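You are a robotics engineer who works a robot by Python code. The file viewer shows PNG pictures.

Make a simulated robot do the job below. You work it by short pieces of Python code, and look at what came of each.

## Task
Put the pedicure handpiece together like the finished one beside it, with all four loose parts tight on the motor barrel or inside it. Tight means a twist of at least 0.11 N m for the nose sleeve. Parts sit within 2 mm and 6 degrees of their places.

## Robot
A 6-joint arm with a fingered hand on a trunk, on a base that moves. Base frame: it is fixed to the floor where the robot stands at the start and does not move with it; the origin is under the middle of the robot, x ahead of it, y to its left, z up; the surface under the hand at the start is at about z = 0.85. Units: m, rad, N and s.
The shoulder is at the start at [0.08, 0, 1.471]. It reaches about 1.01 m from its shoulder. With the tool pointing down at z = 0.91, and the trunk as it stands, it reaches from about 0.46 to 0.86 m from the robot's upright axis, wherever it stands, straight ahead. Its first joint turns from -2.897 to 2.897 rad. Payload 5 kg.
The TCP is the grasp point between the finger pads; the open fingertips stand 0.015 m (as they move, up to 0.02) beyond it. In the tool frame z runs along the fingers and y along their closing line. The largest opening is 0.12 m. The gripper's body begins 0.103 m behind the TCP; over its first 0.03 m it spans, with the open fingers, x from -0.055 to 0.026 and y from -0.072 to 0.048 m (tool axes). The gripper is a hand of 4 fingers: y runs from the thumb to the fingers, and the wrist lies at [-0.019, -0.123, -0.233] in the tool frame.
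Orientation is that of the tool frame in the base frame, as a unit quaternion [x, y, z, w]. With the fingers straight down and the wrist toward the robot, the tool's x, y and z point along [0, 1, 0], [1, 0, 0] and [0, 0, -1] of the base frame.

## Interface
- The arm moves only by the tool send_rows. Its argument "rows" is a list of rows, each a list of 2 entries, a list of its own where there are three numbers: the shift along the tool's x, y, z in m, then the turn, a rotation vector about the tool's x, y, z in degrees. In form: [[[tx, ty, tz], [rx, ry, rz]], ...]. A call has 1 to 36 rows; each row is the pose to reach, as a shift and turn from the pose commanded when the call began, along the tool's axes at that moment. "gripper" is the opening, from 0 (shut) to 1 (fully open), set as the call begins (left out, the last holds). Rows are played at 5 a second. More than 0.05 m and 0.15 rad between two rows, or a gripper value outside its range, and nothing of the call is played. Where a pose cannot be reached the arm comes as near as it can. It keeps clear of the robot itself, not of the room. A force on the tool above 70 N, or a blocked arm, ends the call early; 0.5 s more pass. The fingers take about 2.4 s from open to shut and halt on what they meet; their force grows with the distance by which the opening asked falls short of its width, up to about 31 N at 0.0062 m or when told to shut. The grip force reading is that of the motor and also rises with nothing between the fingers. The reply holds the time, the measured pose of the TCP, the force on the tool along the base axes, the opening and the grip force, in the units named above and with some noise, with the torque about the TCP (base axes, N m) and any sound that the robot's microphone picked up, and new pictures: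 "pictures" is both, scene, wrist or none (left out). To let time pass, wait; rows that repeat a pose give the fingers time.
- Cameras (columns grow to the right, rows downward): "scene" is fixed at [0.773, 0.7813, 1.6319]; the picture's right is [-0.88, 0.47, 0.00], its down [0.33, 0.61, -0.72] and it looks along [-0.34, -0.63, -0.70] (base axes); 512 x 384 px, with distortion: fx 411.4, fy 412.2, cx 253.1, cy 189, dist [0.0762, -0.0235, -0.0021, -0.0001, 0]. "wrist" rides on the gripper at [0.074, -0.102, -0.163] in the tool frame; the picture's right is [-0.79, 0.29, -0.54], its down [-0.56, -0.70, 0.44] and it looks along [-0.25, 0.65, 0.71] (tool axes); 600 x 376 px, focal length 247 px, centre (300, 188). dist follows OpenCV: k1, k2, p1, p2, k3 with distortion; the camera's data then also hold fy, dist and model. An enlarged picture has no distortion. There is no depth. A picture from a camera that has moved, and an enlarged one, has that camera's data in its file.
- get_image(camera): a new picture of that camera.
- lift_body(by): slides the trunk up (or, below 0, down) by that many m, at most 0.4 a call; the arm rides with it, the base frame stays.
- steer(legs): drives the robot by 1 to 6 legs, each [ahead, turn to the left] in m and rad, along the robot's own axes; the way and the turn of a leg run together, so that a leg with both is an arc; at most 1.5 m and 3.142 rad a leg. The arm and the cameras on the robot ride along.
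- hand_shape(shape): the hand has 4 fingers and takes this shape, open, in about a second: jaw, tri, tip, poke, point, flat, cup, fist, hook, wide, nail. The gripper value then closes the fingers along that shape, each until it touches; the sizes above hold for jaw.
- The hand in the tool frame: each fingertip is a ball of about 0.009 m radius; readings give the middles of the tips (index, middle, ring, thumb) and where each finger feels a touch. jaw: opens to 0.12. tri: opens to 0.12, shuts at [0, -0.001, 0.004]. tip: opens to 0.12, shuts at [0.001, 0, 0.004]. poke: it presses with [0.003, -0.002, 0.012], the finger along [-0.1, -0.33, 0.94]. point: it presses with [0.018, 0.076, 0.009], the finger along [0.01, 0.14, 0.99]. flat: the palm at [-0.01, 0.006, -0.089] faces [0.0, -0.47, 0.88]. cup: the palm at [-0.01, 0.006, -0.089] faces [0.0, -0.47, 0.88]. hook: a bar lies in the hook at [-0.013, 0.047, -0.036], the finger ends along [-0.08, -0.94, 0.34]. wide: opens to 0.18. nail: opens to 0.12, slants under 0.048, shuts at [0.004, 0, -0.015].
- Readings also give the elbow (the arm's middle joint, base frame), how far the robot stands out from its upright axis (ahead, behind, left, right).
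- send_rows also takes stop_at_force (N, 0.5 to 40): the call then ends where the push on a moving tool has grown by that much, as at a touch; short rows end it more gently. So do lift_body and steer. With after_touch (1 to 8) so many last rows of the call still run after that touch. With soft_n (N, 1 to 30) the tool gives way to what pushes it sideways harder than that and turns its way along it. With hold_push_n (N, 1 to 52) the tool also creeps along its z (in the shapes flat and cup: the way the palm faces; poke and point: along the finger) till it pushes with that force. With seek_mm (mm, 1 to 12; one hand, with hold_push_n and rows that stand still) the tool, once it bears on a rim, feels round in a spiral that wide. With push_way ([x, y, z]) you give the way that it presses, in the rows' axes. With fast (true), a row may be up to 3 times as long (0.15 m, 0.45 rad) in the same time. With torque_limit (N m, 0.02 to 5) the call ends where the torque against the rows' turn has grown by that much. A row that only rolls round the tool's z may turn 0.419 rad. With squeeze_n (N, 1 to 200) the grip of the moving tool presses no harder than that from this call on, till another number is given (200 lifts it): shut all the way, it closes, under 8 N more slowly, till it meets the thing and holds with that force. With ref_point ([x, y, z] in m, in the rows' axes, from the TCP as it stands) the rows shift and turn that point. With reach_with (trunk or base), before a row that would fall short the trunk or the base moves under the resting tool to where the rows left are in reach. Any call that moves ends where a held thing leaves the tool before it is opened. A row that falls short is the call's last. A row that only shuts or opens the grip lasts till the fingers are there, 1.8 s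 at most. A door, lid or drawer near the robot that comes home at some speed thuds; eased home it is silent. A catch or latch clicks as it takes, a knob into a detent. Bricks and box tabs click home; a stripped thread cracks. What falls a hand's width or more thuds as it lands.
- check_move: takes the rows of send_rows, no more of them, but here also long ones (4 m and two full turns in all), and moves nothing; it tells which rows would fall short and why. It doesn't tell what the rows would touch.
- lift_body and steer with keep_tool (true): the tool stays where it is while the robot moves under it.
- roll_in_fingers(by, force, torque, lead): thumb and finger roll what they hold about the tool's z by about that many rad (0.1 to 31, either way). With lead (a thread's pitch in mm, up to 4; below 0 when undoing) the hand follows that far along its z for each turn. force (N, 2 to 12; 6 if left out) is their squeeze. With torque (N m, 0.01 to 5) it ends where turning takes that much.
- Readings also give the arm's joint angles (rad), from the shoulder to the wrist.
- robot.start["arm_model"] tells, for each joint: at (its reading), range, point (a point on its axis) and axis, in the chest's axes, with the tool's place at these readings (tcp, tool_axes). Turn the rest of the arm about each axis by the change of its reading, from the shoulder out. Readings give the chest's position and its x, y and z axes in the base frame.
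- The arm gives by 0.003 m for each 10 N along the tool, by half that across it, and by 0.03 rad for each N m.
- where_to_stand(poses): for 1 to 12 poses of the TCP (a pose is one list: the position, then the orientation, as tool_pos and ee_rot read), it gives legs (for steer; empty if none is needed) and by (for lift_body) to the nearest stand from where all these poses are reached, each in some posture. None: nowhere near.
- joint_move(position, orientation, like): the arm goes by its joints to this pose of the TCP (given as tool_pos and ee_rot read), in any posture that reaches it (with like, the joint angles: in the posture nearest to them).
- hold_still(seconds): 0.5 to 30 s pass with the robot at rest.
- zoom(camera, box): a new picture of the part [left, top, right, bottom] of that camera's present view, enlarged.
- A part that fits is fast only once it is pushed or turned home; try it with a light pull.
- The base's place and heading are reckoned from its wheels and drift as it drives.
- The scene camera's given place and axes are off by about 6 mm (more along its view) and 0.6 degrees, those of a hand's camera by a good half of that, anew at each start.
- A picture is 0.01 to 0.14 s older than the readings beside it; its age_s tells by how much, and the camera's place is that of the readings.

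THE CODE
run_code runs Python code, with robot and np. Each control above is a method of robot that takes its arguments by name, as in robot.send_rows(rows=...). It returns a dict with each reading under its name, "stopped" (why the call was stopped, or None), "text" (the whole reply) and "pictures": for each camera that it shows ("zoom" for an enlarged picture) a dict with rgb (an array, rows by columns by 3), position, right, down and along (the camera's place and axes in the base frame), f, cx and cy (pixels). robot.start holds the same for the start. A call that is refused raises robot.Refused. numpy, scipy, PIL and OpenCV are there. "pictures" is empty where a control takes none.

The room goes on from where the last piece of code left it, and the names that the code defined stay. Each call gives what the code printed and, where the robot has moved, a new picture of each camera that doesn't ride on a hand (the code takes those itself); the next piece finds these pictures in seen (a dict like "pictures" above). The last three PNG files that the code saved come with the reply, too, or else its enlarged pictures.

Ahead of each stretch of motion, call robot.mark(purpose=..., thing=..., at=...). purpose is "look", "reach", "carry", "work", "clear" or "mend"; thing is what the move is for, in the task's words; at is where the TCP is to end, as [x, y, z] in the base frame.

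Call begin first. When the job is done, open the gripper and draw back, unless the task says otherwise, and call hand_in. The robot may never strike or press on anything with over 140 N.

Request:
begin()

```text
The code runs in /workdir/runs/start0.
t: 0.0
tool_pos: [0.4941, 0.5182, 1.1389]
ee_rot: [0.707, 0.707, 0.0, 0.0]
contact_force: [-0.2, 1.3, -0.5]
ft_torque: [-0.02, -0.03, 0.01]
opening: 0.1195
gripper_force: 0.1
shape: jaw
fingertips: [[0.0077, 0.068, 0.0038], [-0.0139, 0.0698, 0.0049], [-0.0357, 0.0695, -0.0004], [-0.0001, -0.0683, 0.0026]]
joint angles: [-1.042, 0.698, 0.0, 1.573, -0.572, -1.857, 0.759]
elbow: [0.2259, 0.2527, 1.1841]
trunk travel left (down, up): [-0.75, 0.09]
robot x, y, heading: [0.0009, 0.0025, -0.001]
stands out: [0.586, 0.296, 0.608, 0.338]
chest position: [0.0002, 0.0003, 1.4702]
chest axes: [[1.0, 0.0, -0.0001], [0.0, 1.0, -0.0002], [0.0001, 0.0002, 1.0]]
at 0 s; pictures: scene
```

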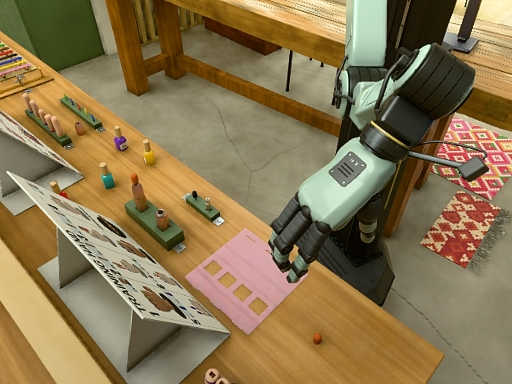

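```python
print(robot.start.keys())
print(robot.start['text'])
print(robot.start['arm_model'])
from PIL import Image
def save(p,name): Image.fromarray(np.asarray(p['rgb']).astype('uint8')).save(name)
r=robot.zoom(camera='scene',box=[110,160,240,260]); save(r['pictures']['zoom'],'z1.png')
print({k:v for k,v in r['pictures']['zoom'].items() if k!='rgb'}, r['pictures']['zoom']['rgb'].shape)
r=robot.get_image(camera='wrist'); save(r['pictures']['wrist'],'w.png')
print({k:v for k,v in r['pictures']['wrist'].items() if k!='rgb'})
r=robot.zoom(camera='scene',box=[0,70,170,200]); save(r['pictures']['zoom'],'z2.png')
```

```text
dict_keys(['stopped', 'text', 't', 'tool_pos', 'ee_rot', 'contact_force', 'ft_torque', 'opening', 'gripper_force', 'shape', 'fingertips', 'joint angles', 'elbow', 'trunk travel left (down, up)', 'robot x, y, heading', 'stands out', 'chest position', 'chest axes', 'pictures', 'arm_model'])
t: 0.0
tool_pos: [0.4941, 0.5182, 1.1389]
ee_rot: [0.707, 0.707, 0.0, 0.0]
contact_force: [-0.2, 1.3, -0.5]
ft_torque: [-0.02, -0.03, 0.01]
opening: 0.1195
gripper_force: 0.1
shape: jaw
fingertips: [[0.0077, 0.068, 0.0038], [-0.0139, 0.0698, 0.0049], [-0.0357, 0.0695, -0.0004], [-0.0001, -0.0683, 0.0026]]
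joint angles: [-1.042, 0.698, 0.0, 1.573, -0.572, -1.857, 0.759]
elbow: [0.2259, 0.2527, 1.1841]
trunk travel left (down, up): [-0.75, 0.09]
robot x, y, heading: [0.0009, 0.0025, -0.001]
stands out: [0.586, 0.296, 0.608, 0.338]
chest position: [0.0002, 0.0003, 1.4702]
chest axes: [[1.0, 0.0, -0.0001], [0.0, 1.0, -0.0002], [0.0001, 0.0002, 1.0]]
{'at': [-1.04196, 0.69796, 0.0, 1.57272, -0.57212, -1.85703, 0.75939], 'range': [[-2.86234, 2.86234], [-1.15192, 2.16421], [0.0, 0.0], [0.03491, 2.56563], [-2.86234, 2.86234], [-2.00713, 2.00713], [-3.00197, 3.00197]], 'point': [[0.0799, -0.0003, 0.1051], [0.0799, -0.0003, 0.0001], [0.1195, 0.0675, -0.0935], [0.2269, 0.2513, -0.2869], [0.2814, 0.3446, -0.2464], [0.3706, 0.4972, -0.0975], [0.4127, 0.4972, -0.1534]], 'axis': [[0.0001, 0.0002, -1.0], [0.8634, -0.5045, 0.0], [0.0, 0.0, 0.0], [0.8634, -0.5045, 0.0], [0.3859, 0.6603, 0.6443], [0.55, -0.7254, 0.414], [0.6017, 0.0003, -0.7988]], 'slides': [False, False, False, False, False, False, False], 'tcp': [0.4935, 0.5167, -0.3305], 'tool_axes': [[0.0, 1.0, 0.0004], [1.0, 0.0, -0.0002], [-0.0002, 0.0004, -1.0]]}
{'position': array([0.773 , 0.7813, 1.6319]), 'right': array([-0.8821,  0.471 ,  0.    ]), 'down': array([ 0.3279,  0.614 , -0.718 ]), 'along': array([-0.3382, -0.6333, -0.6961]), 'f': 1584.6, 'cx': 554.4, 'cy': 111.2, 'age_s': 0.036} (384, 512, 3)
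{'position': array([0.3925, 0.5906, 1.3027]), 'right': array([ 0.2883, -0.789 ,  0.5425]), 'down': array([-0.7002, -0.5603, -0.4427]), 'along': array([ 0.6532, -0.2522, -0.714 ]), 'f': 247.2, 'cx': 300.0, 'cy': 188.0, 'age_s': 0.022}
at 0 s; pictures: z1.png, w.png, z2.png
```

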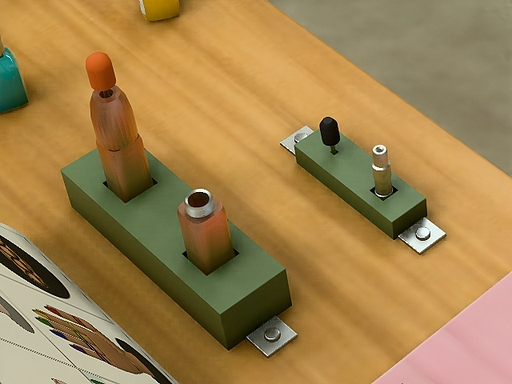

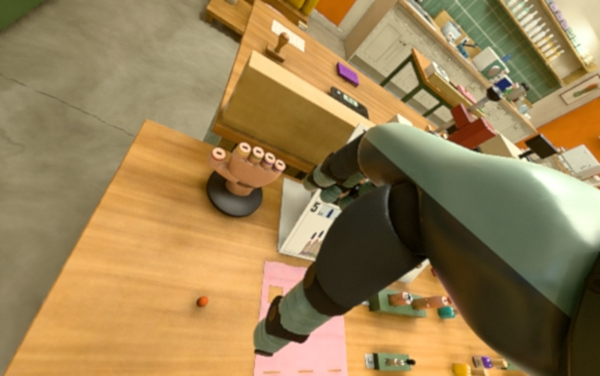

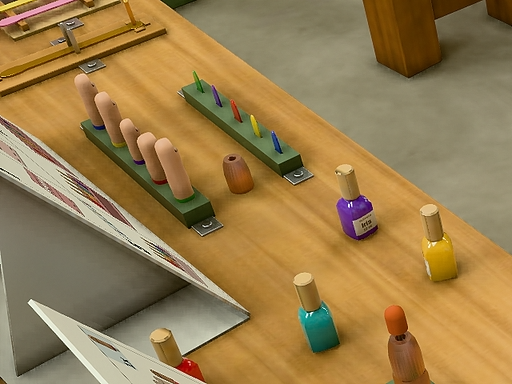

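```python
Z={}
def zoom(name,box,cam='scene',scale=2):
    r=robot.zoom(camera=cam,box=box); p=r['pictures']['zoom']; Z[name]=p
    im=Image.fromarray(np.asarray(p['rgb']).astype('uint8'))
    im=im.resize((im.width*scale,im.height*scale),Image.BICUBIC); im.save(name+'.png')
    print(name,p['f'],p['cx'],p['cy'],p['rgb'].shape)
    return p
zoom('a',[110,168,190,228]);zoom('b',[168,178,232,226]);zoom('c',[50,105,114,153])
```

```text
a 2645.2 914.4 134.1 (384, 512, 3)
b 3297.6 680.5 88.1 (384, 512, 3)
c 3320.0 1615.9 667.3 (384, 512, 3)
at 0 s; pictures: a.png, b.png, c.png
```

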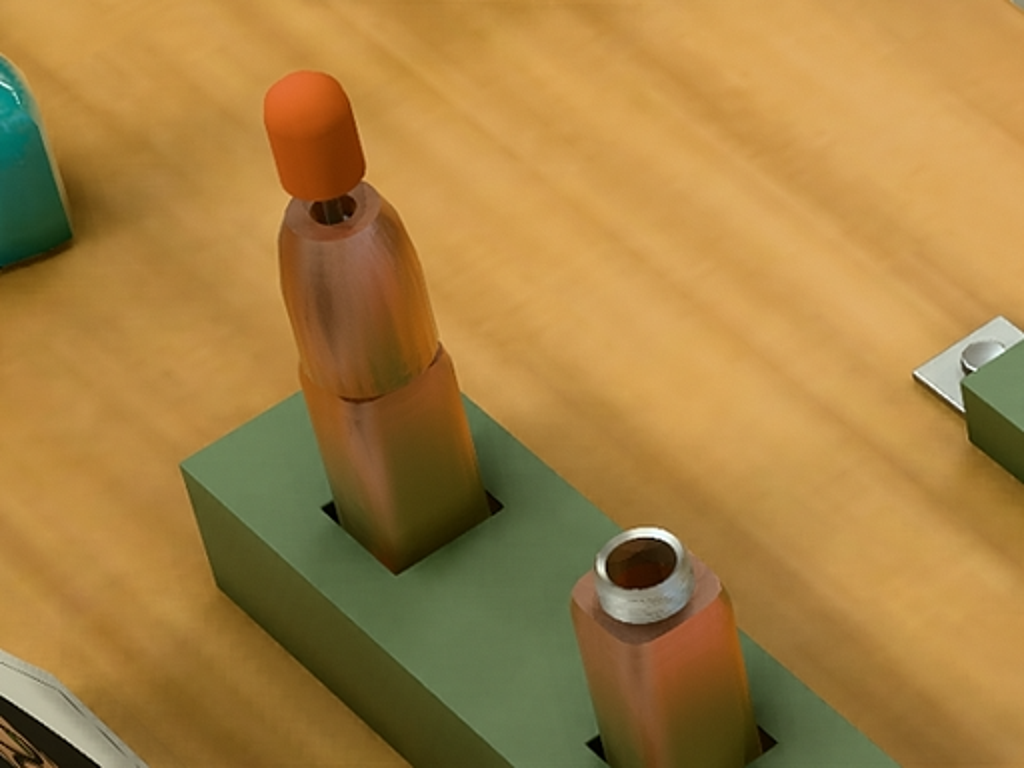

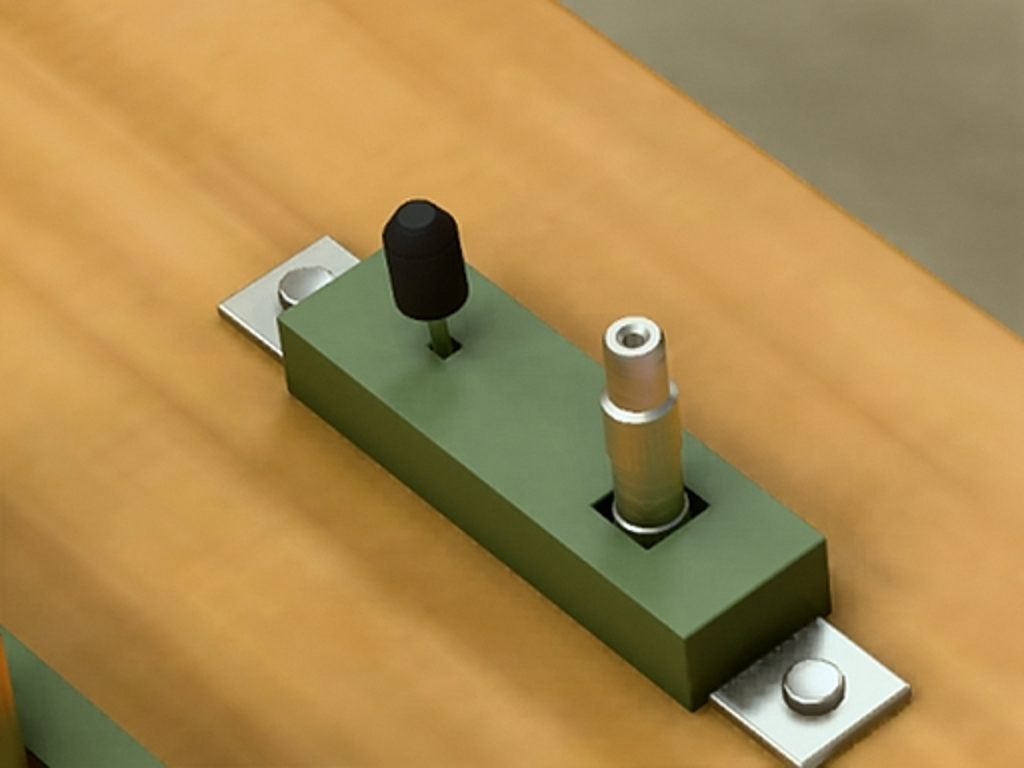

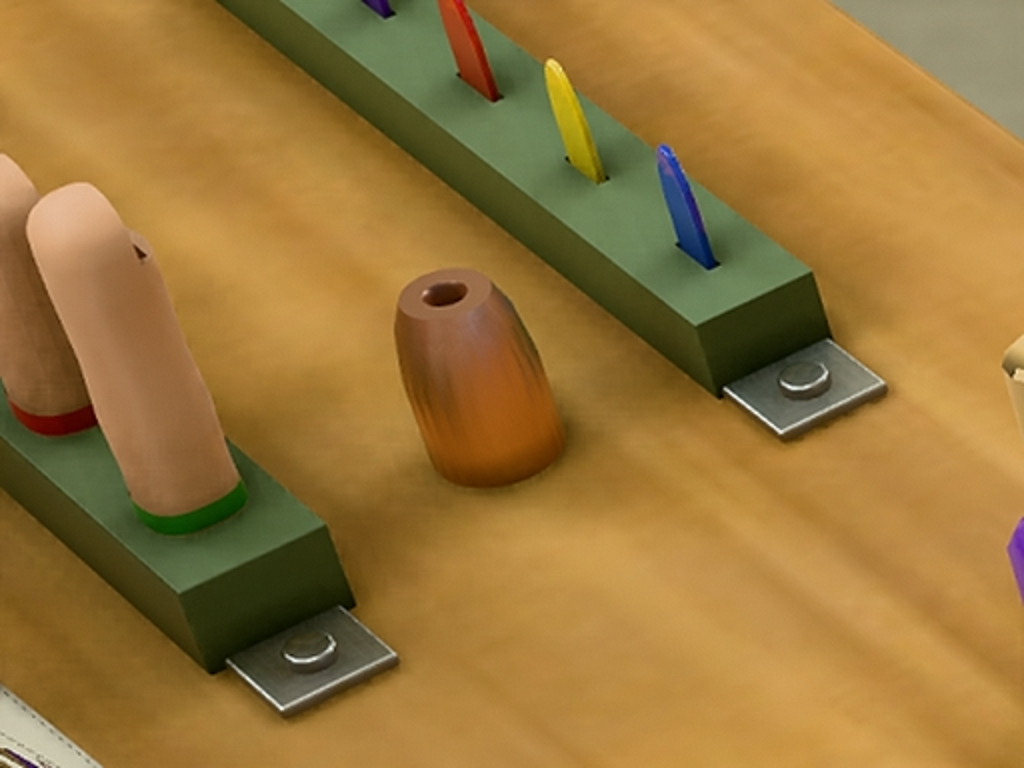

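```python
zoom('d',[285,314,349,362]);zoom('e',[135,200,199,256]);zoom('f',[340,270,480,376],cam='wrist')
```

```text
d 3320.0 -254.8 -997.0 (384, 512, 3)
e 2833.4 846.1 -75.9 (384, 512, 3)
f 876.8 -90.2 -290.9 (376, 600, 3)
at 0 s; pictures: d.png, e.png, f.png
```

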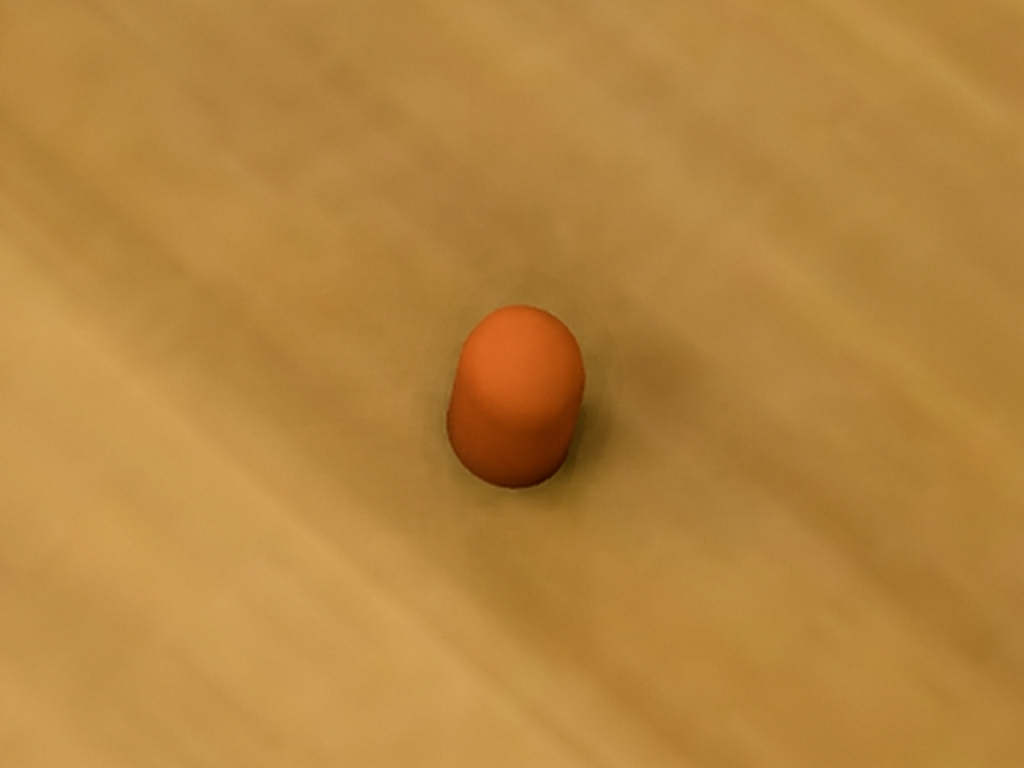

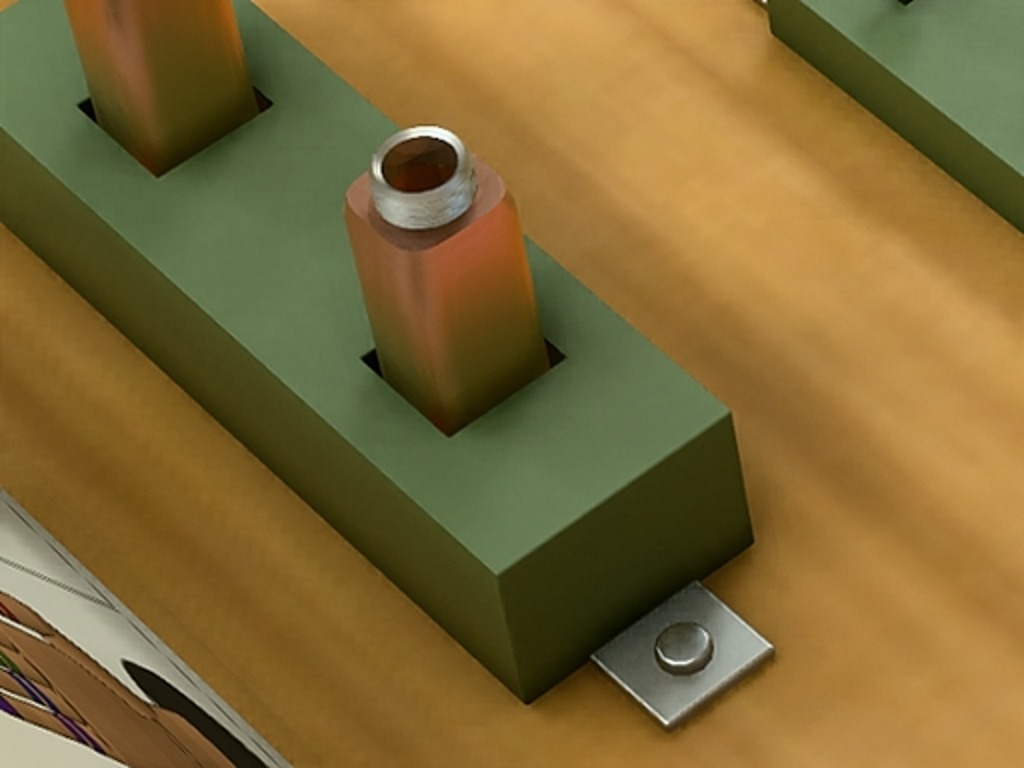

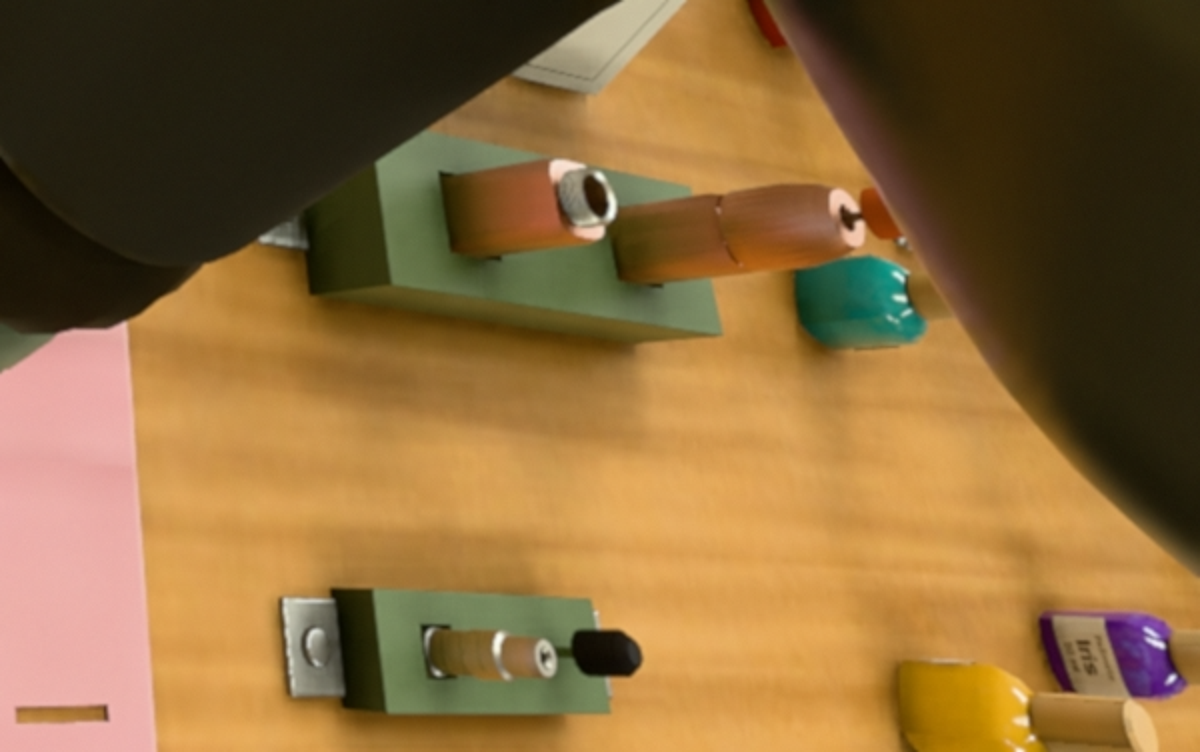

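```python
from scipy.spatial.transform import Rotation as Rot
def ray(p,u,v,s=2):
    # u,v in the picture scaled by s
    u=(u+0.5)/s-0.5; v=(v+0.5)/s-0.5
    d=np.array(p['along'])+np.array(p['right'])*(u-p['cx'])/p['f']+np.array(p['down'])*(v-p['cy'])/p['f']
    return np.array(p['position']),d/np.linalg.norm(d)
def onz(p,u,v,z,s=2):
    o,d=ray(p,u,v,s); return o+d*(z-o[2])/d[2]
def tri(*rs):
    A=np.zeros((3,3));b=np.zeros(3)
    for o,d in rs:
        M=np.eye(3)-np.outer(d,d);A+=M;b+=M@o
    x=np.linalg.solve(A,b)
    return x,[np.linalg.norm(np.cross(x-o,d)) for o,d in rs]
def proj(p,X,s=2):
    d=np.array(X)-p['position']; z=d@p['along']
    return np.array([(p['cx']+p['f']*(d@p['right'])/z+0.5)*s-0.5,(p['cy']+p['f']*(d@p['down'])/z+0.5)*s-0.5])
np.set_printoptions(precision=4,suppress=True)
print('barrel top',tri(ray(Z['e'],420,163),ray(Z['f'],597,196)))
print('spindle top',tri(ray(Z['b'],633,337),ray(Z['f'],546,657)))
print('mandrel top',tri(ray(Z['b'],417,213),ray(Z['f'],637,654)))
print('small bolt',tri(ray(Z['b'],814,681),ray(Z['f'],317,646)))
print('small corner',tri(ray(Z['b'],686,639),ray(Z['f'],373,590)))
print('small corner',tri(ray(Z['b'],826,537),ray(Z['f'],386,714)))
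print('small corner',tri(ray(Z['b'],279,317),ray(Z['f'],591,599)))
print('small corner bottom',tri(ray(Z['b'],693,711),ray(Z['f'],332,589)))
print('big corner',tri(ray(Z['e'],730,412),ray(Z['f'],390,286)))
print('big corner bot',tri(ray(Z['e'],754,543),ray(Z['f'],311,293)))
print('model nose top',tri(ray(Z['a'],333,209),ray(Z['f'],848,218)))
print('cap',onz(Z['d'],512,430,0.85),'sleeve',onz(Z['c'],495,437,0.85))
zoom('g',[170,280,234,320],cam='wrist')
zoom('h',[0,130,260,384])
```

```text
barrel top (array([0.6572, 0.1094, 0.9268]), [np.float64(0.002682526932385843), np.float64(0.0026825269323859494)])
spindle top (array([0.5338, 0.0921, 0.8952]), [np.float64(0.002238695614835859), np.float64(0.002238695614835692)])
mandrel top (array([0.5506, 0.0422, 0.8872]), [np.float64(0.0020466710215721194), np.float64(0.00204667102157229)])
small bolt (array([0.522 , 0.1275, 0.8424]), [np.float64(0.002889464417129378), np.float64(0.0028894644171292743)])
small corner (array([0.54  , 0.1201, 0.8552]), [np.float64(0.00247757448667827), np.float64(0.002477574486678183)])
small corner (array([0.5111, 0.1096, 0.8539]), [np.float64(0.0026374639685579787), np.float64(0.002637463968557968)])
small corner (array([0.5707, 0.0236, 0.8561]), [np.float64(0.0022160001290309874), np.float64(0.0022160001290310602)])
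small corner bottom (array([0.54  , 0.1197, 0.838 ]), [np.float64(0.0023014640396293385), np.float64(0.002301464039629318)])
big corner (array([0.6201, 0.1408, 0.8737]), [np.float64(0.0030403483911451545), np.float64(0.003040348391145124)])
big corner bot (array([0.6203, 0.1422, 0.84  ]), [np.float64(0.0026669523829833484), np.float64(0.002666952382983442)])
model nose top (array([0.6834, 0.0268, 0.9578]), [np.float64(0.0023103827307793543), np.float64(0.002310382730779583)])
cap [0.484  0.5065 0.85  ] sleeve [ 0.7483 -0.4073  0.85  ]
g 2317.5 1218.8 -862.0 (376, 600, 3)
h 629.5 396.1 89.8 (384, 512, 3)
at 0 s; pictures: g.png, h.png
```

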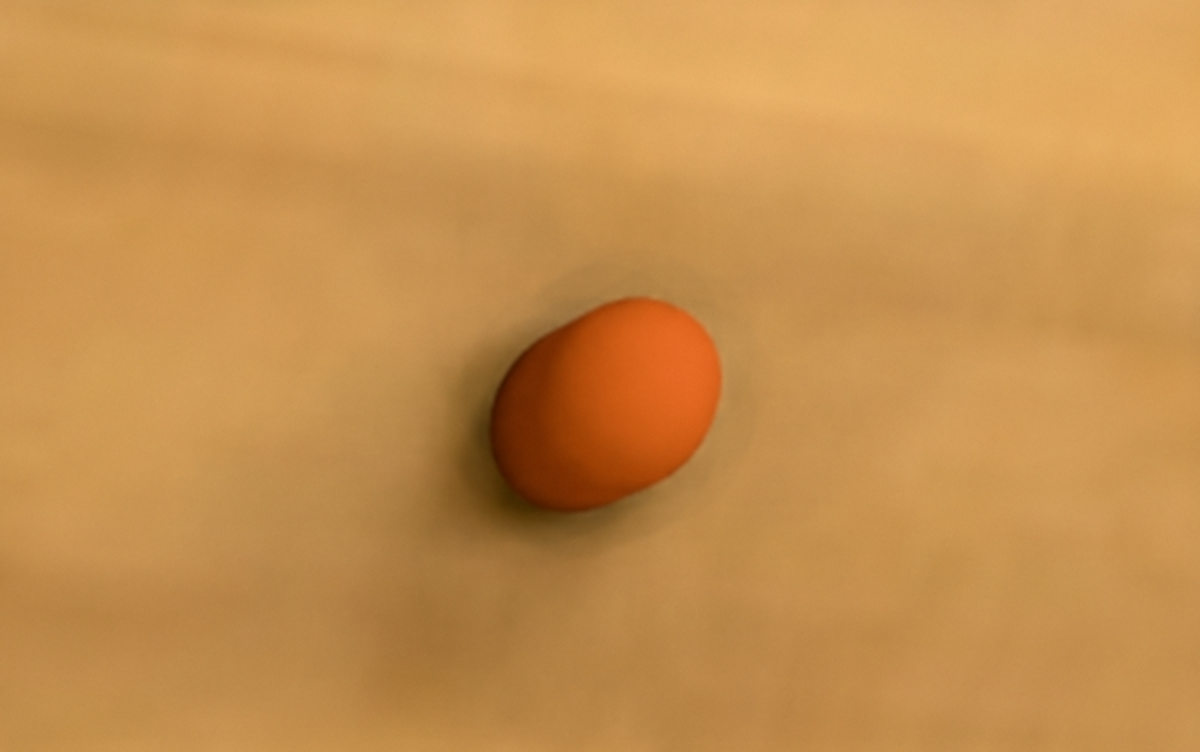

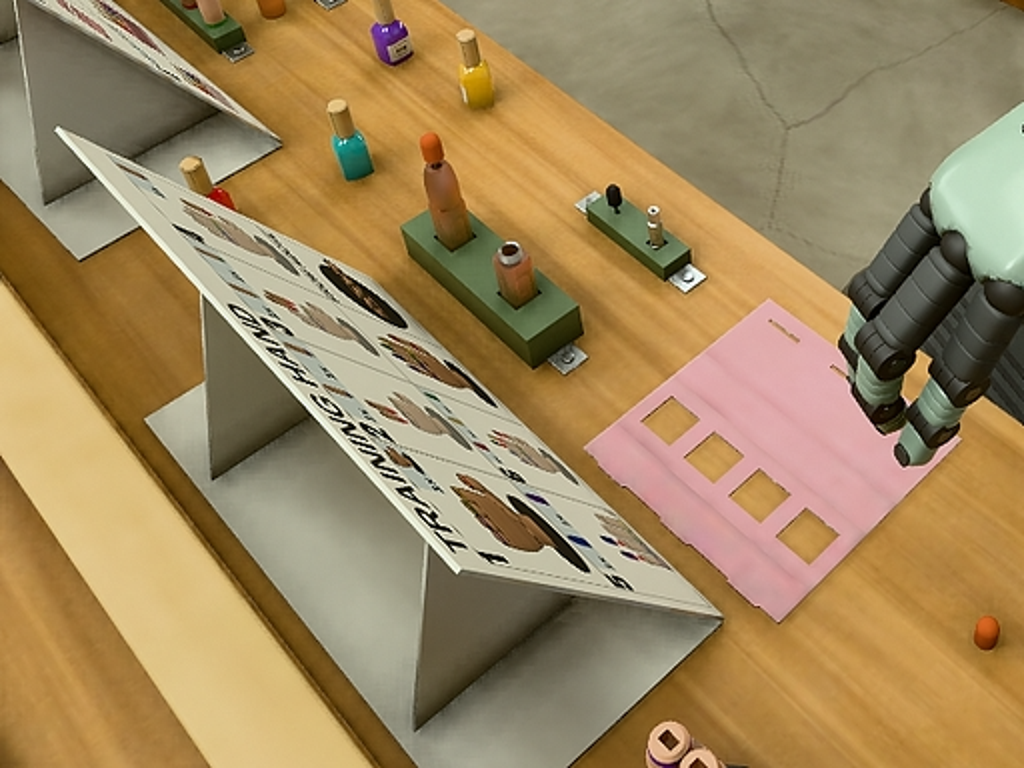

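```python
for i in range(5):
    r=robot.get_image(camera='wrist'); p=r['pictures']['wrist']
    print(r.get('tool_pos'),r.get('ee_rot'),p['position'],p['along'],p['right'])
print(r.keys(), r['text'])
R0=np.array([[0,1,0],[1,0,0],[0,0,-1.]])
def Rz(deg): return Rot.from_euler('z',deg,degrees=True).as_matrix()
def quat(R): return Rot.from_matrix(R).as_quat().tolist()
for nm,P in dict(sp=[0.535,0.1,0.89],bar=[0.657,0.12,0.96],sl=[0.755,-0.40,0.87],cap=[0.484,0.5065,0.865]).items():
    for yaw in (-45,-20,0,18,45):
        try:
            r=robot.where_to_stand(poses=[P+quat(Rz(yaw)@R0)])
            print(nm,yaw,r['text'])
        except Exception as e: print(e)
print('board front',onz(Z['h'],722,620,0.85),onz(Z['h'],280,143,0.85), onz(Z['h'],145,419,0.85),onz(Z['h'],415,727,0.85))
for z in (0.95,1.0,1.05,1.1,1.15): print(z,onz(Z['h'],459,570,z),onz(Z['h'],57,130,z))
```

```text
None None [0.3925 0.5906 1.3027] [ 0.6532 -0.2522 -0.714 ] [ 0.2883 -0.789   0.5425]
None None [0.3925 0.5906 1.3027] [ 0.6532 -0.2522 -0.714 ] [ 0.2883 -0.789   0.5425]
None None [0.3925 0.5906 1.3027] [ 0.6532 -0.2522 -0.714 ] [ 0.2883 -0.789   0.5425]
None None [0.3925 0.5906 1.3027] [ 0.6532 -0.2522 -0.714 ] [ 0.2883 -0.789   0.5425]
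None None [0.3925 0.5906 1.3027] [ 0.6532 -0.2522 -0.714 ] [ 0.2883 -0.789   0.5425]
dict_keys(['stopped', 'text', 'taken', 'pictures']) taken
sp -45 legs: []
by: 0.0
sp -20 legs: []
by: 0.0
sp 0 legs: []
by: 0.0
sp 18 legs: []
by: 0.0
sp 45 legs: []
by: 0.0
bar -45 legs: []
by: 0.0
bar -20 legs: []
by: 0.0
bar 0 legs: []
by: 0.0
bar 18 legs: []
by: 0.0
bar 45 legs: []
by: 0.0
sl -45 legs: [[0.15, 0.0]]
by: -0.1
sl -20 legs: [[0.0, -0.785], [0.1061, 0.0], [0.0, 0.785]]
by: -0.2
sl 0 legs: [[0.0, -0.464], [0.1677, 0.0], [0.0, 0.464]]
by: -0.1
sl 18 legs: [[0.0, -0.785], [0.2121, 0.0], [0.0, 0.785]]
by: -0.1
sl 45 legs: [[0.0, -0.785], [0.2121, 0.0], [0.0, 0.785]]
by: -0.2
cap -45 legs: [[0.0, -1.571], [-0.15, 0.0], [0.0, 1.571]]
by: -0.1
cap -20 legs: [[0.0, -1.571], [-0.075, 0.0], [0.0, 1.571]]
by: -0.1
cap 0 legs: []
by: -0.2
cap 18 legs: []
by: -0.1
cap 45 legs: []
by: -0.1
board front [0.6293 0.4137 0.85  ] [ 0.7862 -0.1955  0.85  ] [0.94   0.0682 0.85  ] [0.8264 0.3873 0.85  ]
0.95 [0.7709 0.3596 0.95  ] [ 0.9407 -0.1717  0.95  ]
1.0 [0.771  0.3905 1.    ] [ 0.9284 -0.1019  1.    ]
1.05 [0.7712 0.4214 1.05  ] [ 0.9161 -0.032   1.05  ]
1.1 [0.7713 0.4524 1.1   ] [0.9038 0.0379 1.1   ]
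1.15 [0.7715 0.4833 1.15  ] [0.8915 0.1078 1.15  ]
at 0 s; pictures: scene
```

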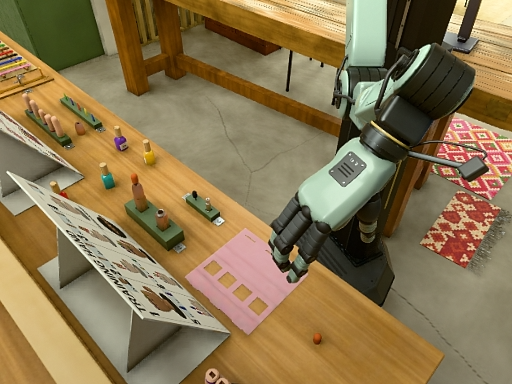

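```python
from scipy.optimize import least_squares
AM=robot.start['arm_model']; q0=np.array(AM['at']); lim=np.array(AM['range'])
def fk(q,h=1.47,full=False):
    R=np.eye(3);t=np.zeros(3);pts=[]
    for i in range(7):
        p=np.array(AM['point'][i]); pts.append(R@p+t+[0,0,h])
        if i==2: continue
        a=np.array(AM['axis'][i]);a/=np.linalg.norm(a)
        Ri=Rot.from_rotvec(a*(q[i]-q0[i])).as_matrix()
        t=t+R@(p-Ri@p);R=R@Ri
    P=R@np.array(AM['tcp'])+t+[0,0,h]; RR=R@np.array(AM['tool_axes']).T
    return (P,RR,pts) if full else (P,RR)
idx=[0,1,3,4,5,6]
def ik(P,R,h=1.47,qi=None):
    qi=q0 if qi is None else np.array(qi)
    def f(x):
        q=np.zeros(7);q[idx]=x;p,r=fk(q,h)
        return np.r_[p-P,0.2*Rot.from_matrix(r@R.T).as_rotvec()]
    s=least_squares(f,np.clip(qi[idx],lim[idx,0]+1e-3,lim[idx,1]-1e-3),bounds=(lim[idx,0],lim[idx,1]))
    q=np.zeros(7);q[idx]=s.x
    return q,np.linalg.norm(s.fun)
np.set_printoptions(precision=3,suppress=True,linewidth=160)
for h in (1.47,1.37,1.3):
  for nm,P in dict(sp=[0.535,0.1,0.89],bar=[0.657,0.12,0.96],barup=[0.657,0.12,1.05],sl=[0.755,-0.40,0.87],cap=[0.484,0.5065,0.865]).items():
    for yaw in ((-30,-10,10) if nm=='sl' else (0,18)):
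        q,e=ik(np.array(P),Rz(yaw)@R0,h); print(h,nm,yaw,q,round(e,4),fk(q,h,True)[2][3])
```

```text
1.47 sp 0 [-0.239 -0.082  0.     1.947 -0.151 -1.238  0.242] 0.0 [0.085 0.001 1.061]
1.47 sp 18 [-0.126 -0.069  0.     1.935  0.119 -1.231 -0.191] 0.0 [0.09  0.001 1.061]
1.47 bar 0 [-0.218  0.255  0.     1.747 -0.134 -1.37   0.202] 0.0 [0.217 0.03  1.086]
1.47 bar 18 [-0.136  0.268  0.     1.729  0.109 -1.36  -0.166] 0.0 [0.224 0.019 1.088]
1.47 barup 0 [-0.218  0.349  0.     1.896 -0.131 -1.611  0.17 ] 0.0 [0.251 0.038 1.101]
1.47 barup 18 [-0.136  0.36   0.     1.879  0.107 -1.601 -0.14 ] 0.0 [0.258 0.024 1.103]
1.47 sl -30 [ 0.565  0.966  0.     0.208  0.046 -0.515 -0.073] 0.0049 [ 0.381 -0.191  1.27 ]
1.47 sl -10 [ 0.619  0.968  0.     0.208  0.455 -0.579 -0.743] 0.0162 [ 0.371 -0.208  1.271]
1.47 sl 10 [ 0.653  0.976  0.     0.208  0.653 -0.71  -1.208] 0.035 [ 0.365 -0.218  1.274]
1.47 cap 0 [-1.048  0.478  0.     1.122 -0.573 -1.29   1.122] 0.0 [0.191 0.192 1.126]
1.47 cap 18 [-0.994  0.404  0.     1.243 -0.427 -1.152  0.756] 0.0 [0.187 0.164 1.111]
1.37 sp 0 [-0.239  0.002  0.     2.169 -0.143 -1.539  0.196] 0.0 [0.118 0.009 0.963]
1.37 sp 18 [-0.126  0.014  0.     2.155  0.112 -1.532 -0.155] 0.0 [0.124 0.005 0.964]
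1.37 bar 0 [-0.218  0.363  0.     1.91  -0.131 -1.638  0.166] 0.0 [0.256 0.039 1.003]
1.37 bar 18 [-0.136  0.374  0.     1.892  0.107 -1.627 -0.137] 0.0 [0.263 0.025 1.005]
1.37 barup 0 [-0.218  0.507  0.     1.996 -0.137 -1.867  0.135] 0.0 [0.306 0.05  1.033]
1.37 barup 18 [-0.136  0.516  0.     1.978  0.111 -1.855 -0.112] 0.0 [0.312 0.032 1.035]
1.37 sl -30 [ 0.566  0.805  0.     0.841  0.03  -1.001 -0.05 ] 0.0 [ 0.35  -0.172  1.116]
1.37 sl -10 [ 0.625  0.884  0.     0.687  0.317 -0.998 -0.545] 0.0 [ 0.355 -0.199  1.142]
1.37 sl 10 [ 0.667  1.113  0.     0.208  0.587 -0.925 -1.103] 0.0053 [ 0.38  -0.237  1.225]
1.37 cap 0 [-1.048  0.495  0.     1.389 -0.549 -1.531  0.97 ] 0.0 [0.194 0.197 1.03 ]
1.37 cap 18 [-0.994  0.431  0.     1.494 -0.393 -1.408  0.64 ] 0.0 [0.192 0.172 1.016]
1.3 sp 0 [-0.239  0.109  0.     2.287 -0.146 -1.762  0.164] 0.0 [0.16  0.019 0.9  ]
1.3 sp 18 [-0.127  0.12   0.     2.272  0.114 -1.754 -0.13 ] 0.0 [0.166 0.011 0.901]
1.3 bar 0 [-0.218  0.472  0.     1.982 -0.135 -1.817  0.142] 0.0 [0.294 0.047 0.955]
1.3 bar 18 [-0.136  0.481  0.     1.964  0.11  -1.806 -0.117] 0.0 [0.301 0.03  0.957]
1.3 barup 0 [-0.219  0.633  0.     2.03  -0.146 -2.007  0.111] 0.0045 [0.346 0.059 0.995]
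1.3 barup 18 [-0.135  0.648  0.     2.008  0.12  -2.007 -0.092] 0.0019 [0.354 0.037 0.999]
1.3 sl -30 [ 0.566  0.82   0.     1.017  0.027 -1.192 -0.044] 0.0 [ 0.354 -0.174  1.051]
1.3 sl -10 [ 0.625  0.881  0.     0.898  0.285 -1.197 -0.476] 0.0 [ 0.354 -0.198  1.071]
1.3 sl 10 [ 0.669  1.029  0.     0.595  0.502 -1.206 -0.924] 0.0 [ 0.369 -0.229  1.123]
1.3 cap 0 [-1.048  0.546  0.     1.514 -0.552 -1.681  0.877] 0.0 [0.202 0.212 0.972]
1.3 cap 18 [-0.994  0.488  0.     1.616 -0.388 -1.574  0.572] 0.0 [0.203 0.188 0.959]
at 0 s; pictures: none, as the robot has not moved
```

```python
np.set_printoptions(precision=4,suppress=True,linewidth=160)
S=dict(P=np.array([0.4938,0.5175,1.139]),R=R0.copy(),r=robot.start)
LOG=[]
def show(r,extra=()):
    S['r']=r; LOG.append({k:v for k,v in r.items() if k!='pictures'})
    print('t',r.get('t'),'pos',r.get('tool_pos'),'cmd',S['P'],'rot',Rot.from_matrix(Rot.from_quat(r['ee_rot']).as_matrix()@R0.T).as_rotvec(degrees=True),'F',r.get('contact_force'),'T',r.get('ft_torque'),'open',r.get('opening'),'gf',r.get('gripper_force'),'stopped',r.get('stopped'))
    known={'t','tool_pos','ee_rot','contact_force','ft_torque','opening','gripper_force','shape','joint angles','elbow','trunk travel left (down, up)','robot x, y, heading','stands out','chest position','chest axes'}
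    for l in r['text'].split('\n'):
        if l.split(':')[0] not in known: print('   ',l)
def torows(poses):
    return [[(S['R'].T@(P-S['P'])).tolist(),Rot.from_matrix(S['R'].T@R).as_rotvec(degrees=True).tolist()] for P,R in poses]
def path(wps,R=None,step=0.04,nmin=2,ease=True):
    from scipy.interpolate import PchipInterpolator
    pts=np.array([S['P']]+[np.array(w,float) for w in wps]); R=S['R'] if R is None else R
    d=np.r_[0,np.cumsum(np.linalg.norm(np.diff(pts,axis=0),axis=1)+1e-9)]
    f=PchipInterpolator(d,pts); rv=Rot.from_matrix(R@S['R'].T).as_rotvec()
    n=max(nmin,int(np.ceil(max(d[-1]/step,np.linalg.norm(rv)/0.11)*(1.3 if ease else 1))))
    v=np.minimum(1,np.minimum(np.arange(n)+0.7,n-np.arange(n)-0.3)/max(1,0.25*n)) if ease else np.ones(n)
    s=np.cumsum(v)/v.sum()
    return [(f(x*d[-1]),Rot.from_rotvec(rv*x).as_matrix()@S['R']) for x in s]
def play(poses,**kw):
    r=robot.send_rows(rows=torows(poses),**kw)
    S['P'],S['R']=np.array(poses[-1][0]),poses[-1][1]
    if r['stopped'] or 'hold_push_n' in kw or 'soft_n' in kw:
        S['P']=np.array(r['tool_pos'])
    show(r); return r
def go(wps,R=None,step=0.04,nmin=2,**kw): return play(path(wps,R,step,nmin),**kw)
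def wrist(name):
    p=robot.get_image(camera='wrist')['pictures']['wrist']; Z[name]=p
    Image.fromarray(np.asarray(p['rgb']).astype('uint8')).resize((1200,752),Image.BICUBIC).save(name+'.png'); return p
def zat(name,X,cam='wrist',w=100,scale=2):
    if cam=='wrist':
        p=robot.get_image(camera='wrist')['pictures']['wrist']; u,v=proj(p,X,1); h=w*376/600; W,H=600,376
    else:
        p=robot.start['pictures']['scene']; u,v=proj(p,X,1); h=w*0.75; W,H=512,384
    l=int(np.clip(round(u-w/2),0,W-w)); t=int(np.clip(round(v-h/2),0,H-round(h)))
    return zoom(name,[l,t,l+w,t+int(round(h))],cam,scale)
wrist('w0')
robot.mark(purpose='reach',thing='spindle',at=[0.535,0.1,0.895])
r=robot.hand_shape(shape='tip'); show(r)
r=robot.lift_body(by=-0.1); S['P'][2]-=0.1; show(r)
r=go([[0.51,0.27,1.02]],gripper=0.35)
print(r['text'])
wrist('w1')
```

```text
t 0.9 pos [0.4939, 0.5182, 1.139] cmd [0.4938 0.5175 1.139 ] rot [0. 0. 0.] F [-0.1, -0.8, -0.1] T [0.0, -0.01, -0.02] open 0.1161 gf 0.0 stopped None
    fingertips: [[0.0002, 0.0639, 0.0057], [-0.0131, -0.0038, -0.0494], [-0.0332, -0.0078, -0.0639], [0.0002, -0.0697, 0.0019]]
t 2.7 pos [0.4935, 0.5178, 1.0417] cmd [0.4938 0.5175 1.039 ] rot [0. 0. 0.] F [0.5, 0.8, -1.1] T [0.02, -0.02, 0.0] open 0.1161 gf 0.0 stopped None
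    fingertips: [[0.0002, 0.0639, 0.0057], [-0.0126, -0.0049, -0.0552], [-0.0334, -0.0072, -0.0653], [0.0002, -0.0697, 0.0019]]
t 4.9 pos [0.5099, 0.2702, 1.0183] cmd [0.51 0.27 1.02] rot [0.1621 0.     0.    ] F [-0.6, -0.1, -0.9] T [0.05, 0.01, -0.01] open 0.0402 gf 0.0 stopped None
    fingertips: [[0.0001, 0.0295, 0.0049], [-0.0102, -0.0041, -0.0556], [-0.0334, -0.0072, -0.0653], [0.0, -0.0319, 0.0044]]
    joints allow a turn about the tool's z of: [0.175, -1.396]
t: 4.9
tool_pos: [0.5099, 0.2702, 1.0183]
ee_rot: [0.707, 0.707, 0.001, -0.001]
contact_force: [-0.6, -0.1, -0.9]
ft_torque: [0.05, 0.01, -0.01]
opening: 0.0402
gripper_force: 0.0
shape: tip
fingertips: [[0.0001, 0.0295, 0.0049], [-0.0102, -0.0041, -0.0556], [-0.0334, -0.0072, -0.0653], [0.0, -0.0319, 0.0044]]
joint angles: [-0.684, 0.319, 0.0, 2.194, -0.419, -1.951, 0.414]
elbow: [0.2093, 0.1046, 0.9999]
joints allow a turn about the tool's z of: [0.175, -1.396]
trunk travel left (down, up): [-0.65, 0.19]
robot x, y, heading: [0.0009, 0.0025, -0.001]
stands out: [0.569, 0.296, 0.36, 0.338]
chest position: [0.0, -0.0009, 1.3739]
chest axes: [[1.0, 0.0001, 0.0], [-0.0001, 1.0, 0.0001], [0.0, -0.0001, 1.0]]
at 5 s; pictures: scene, w0.png, w1.png
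```

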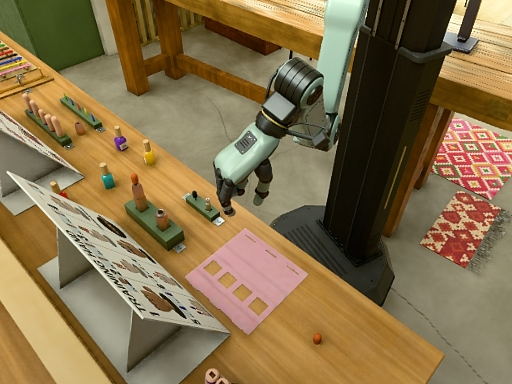

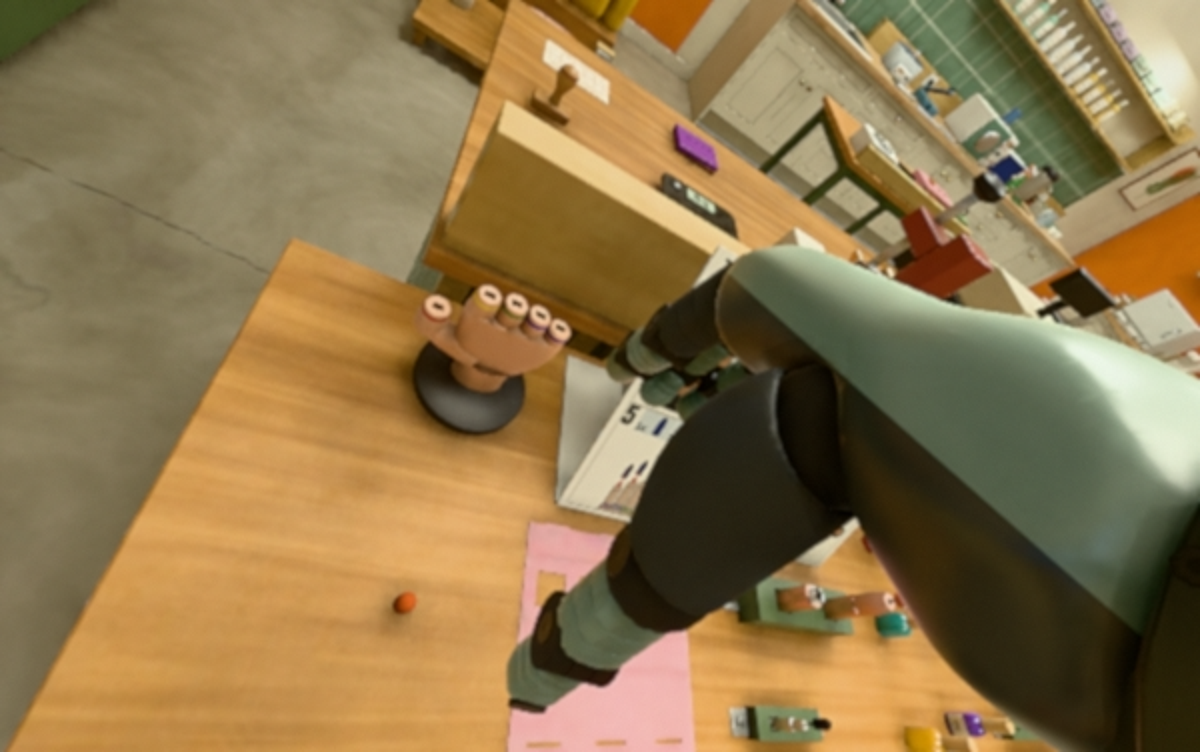

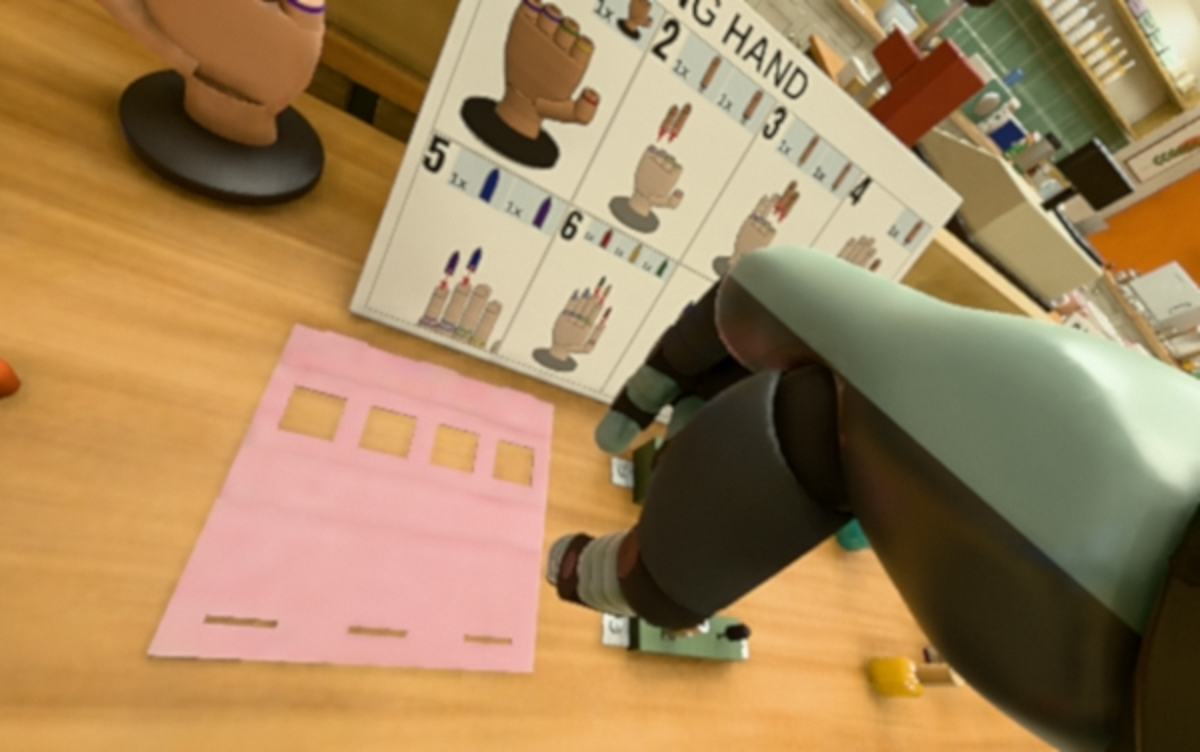

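```python
zoom('w1a',[270,280,390,355],cam='wrist')
zoom('w1b',[120,150,320,275],cam='wrist')
zoom('s1',[180,160,280,235])
```

```text
w1a 1236.0 150.0 -459.5 (376, 600, 3)
w1b 741.6 540.0 114.5 (376, 600, 3)
s1 2111.0 374.1 148.3 (384, 512, 3)
at 5 s; pictures: w1a.png, w1b.png, s1.png
```

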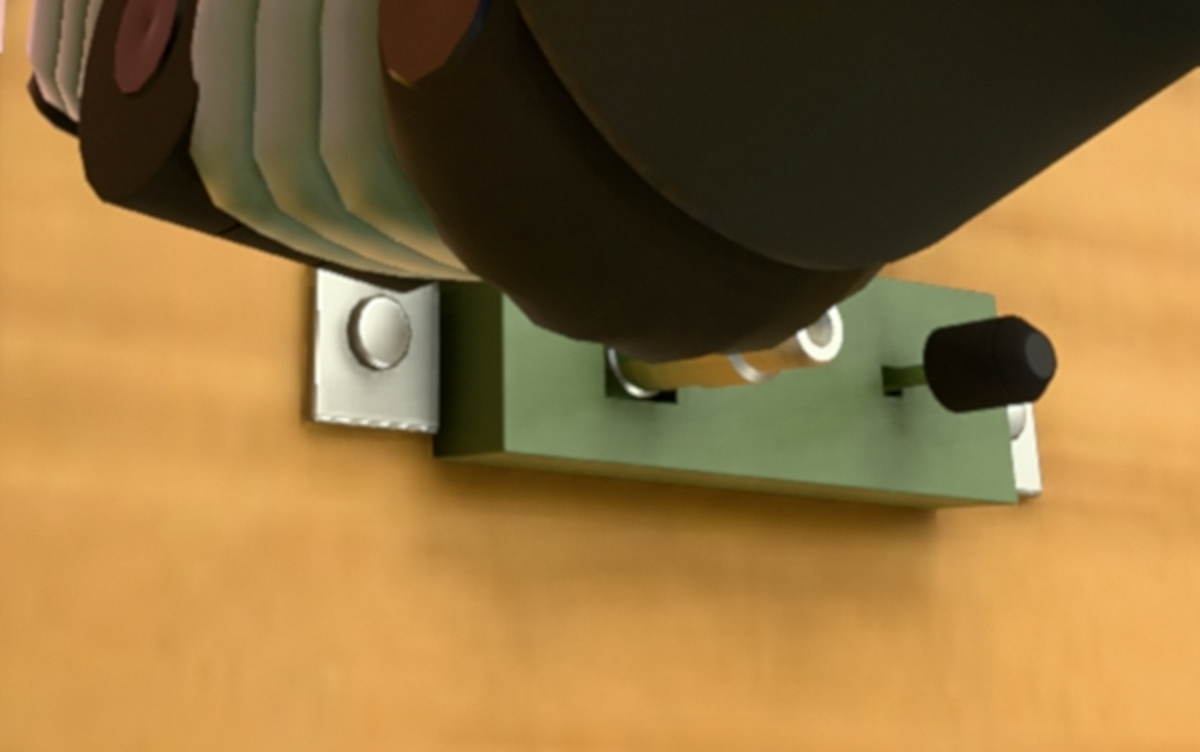

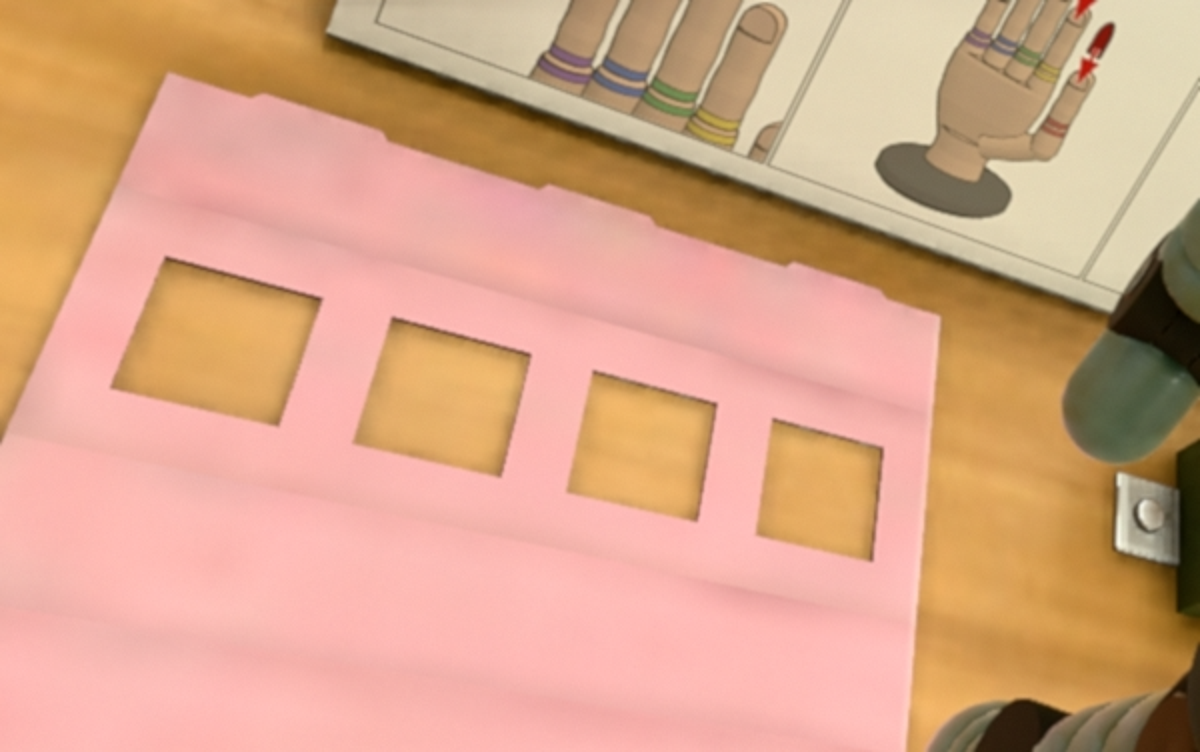

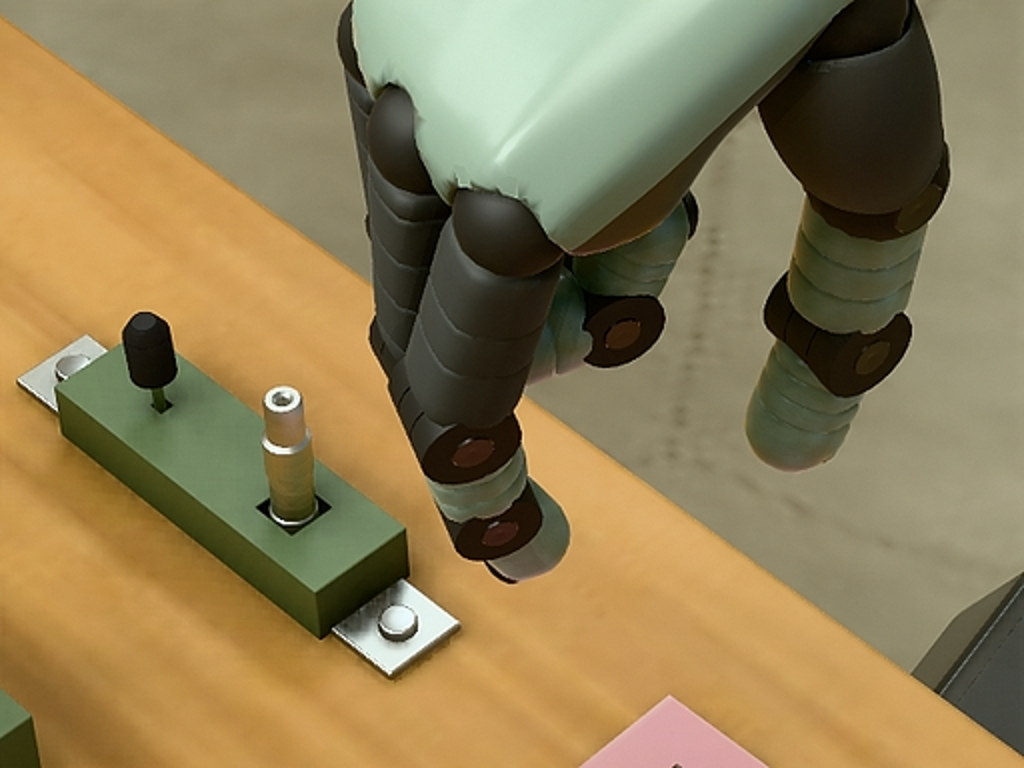

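```python
zoom('smat',[180,225,312,335])
```

```text
smat 1451.4 280.7 -126.6 (384, 512, 3)
at 5 s; pictures: smat.png
```

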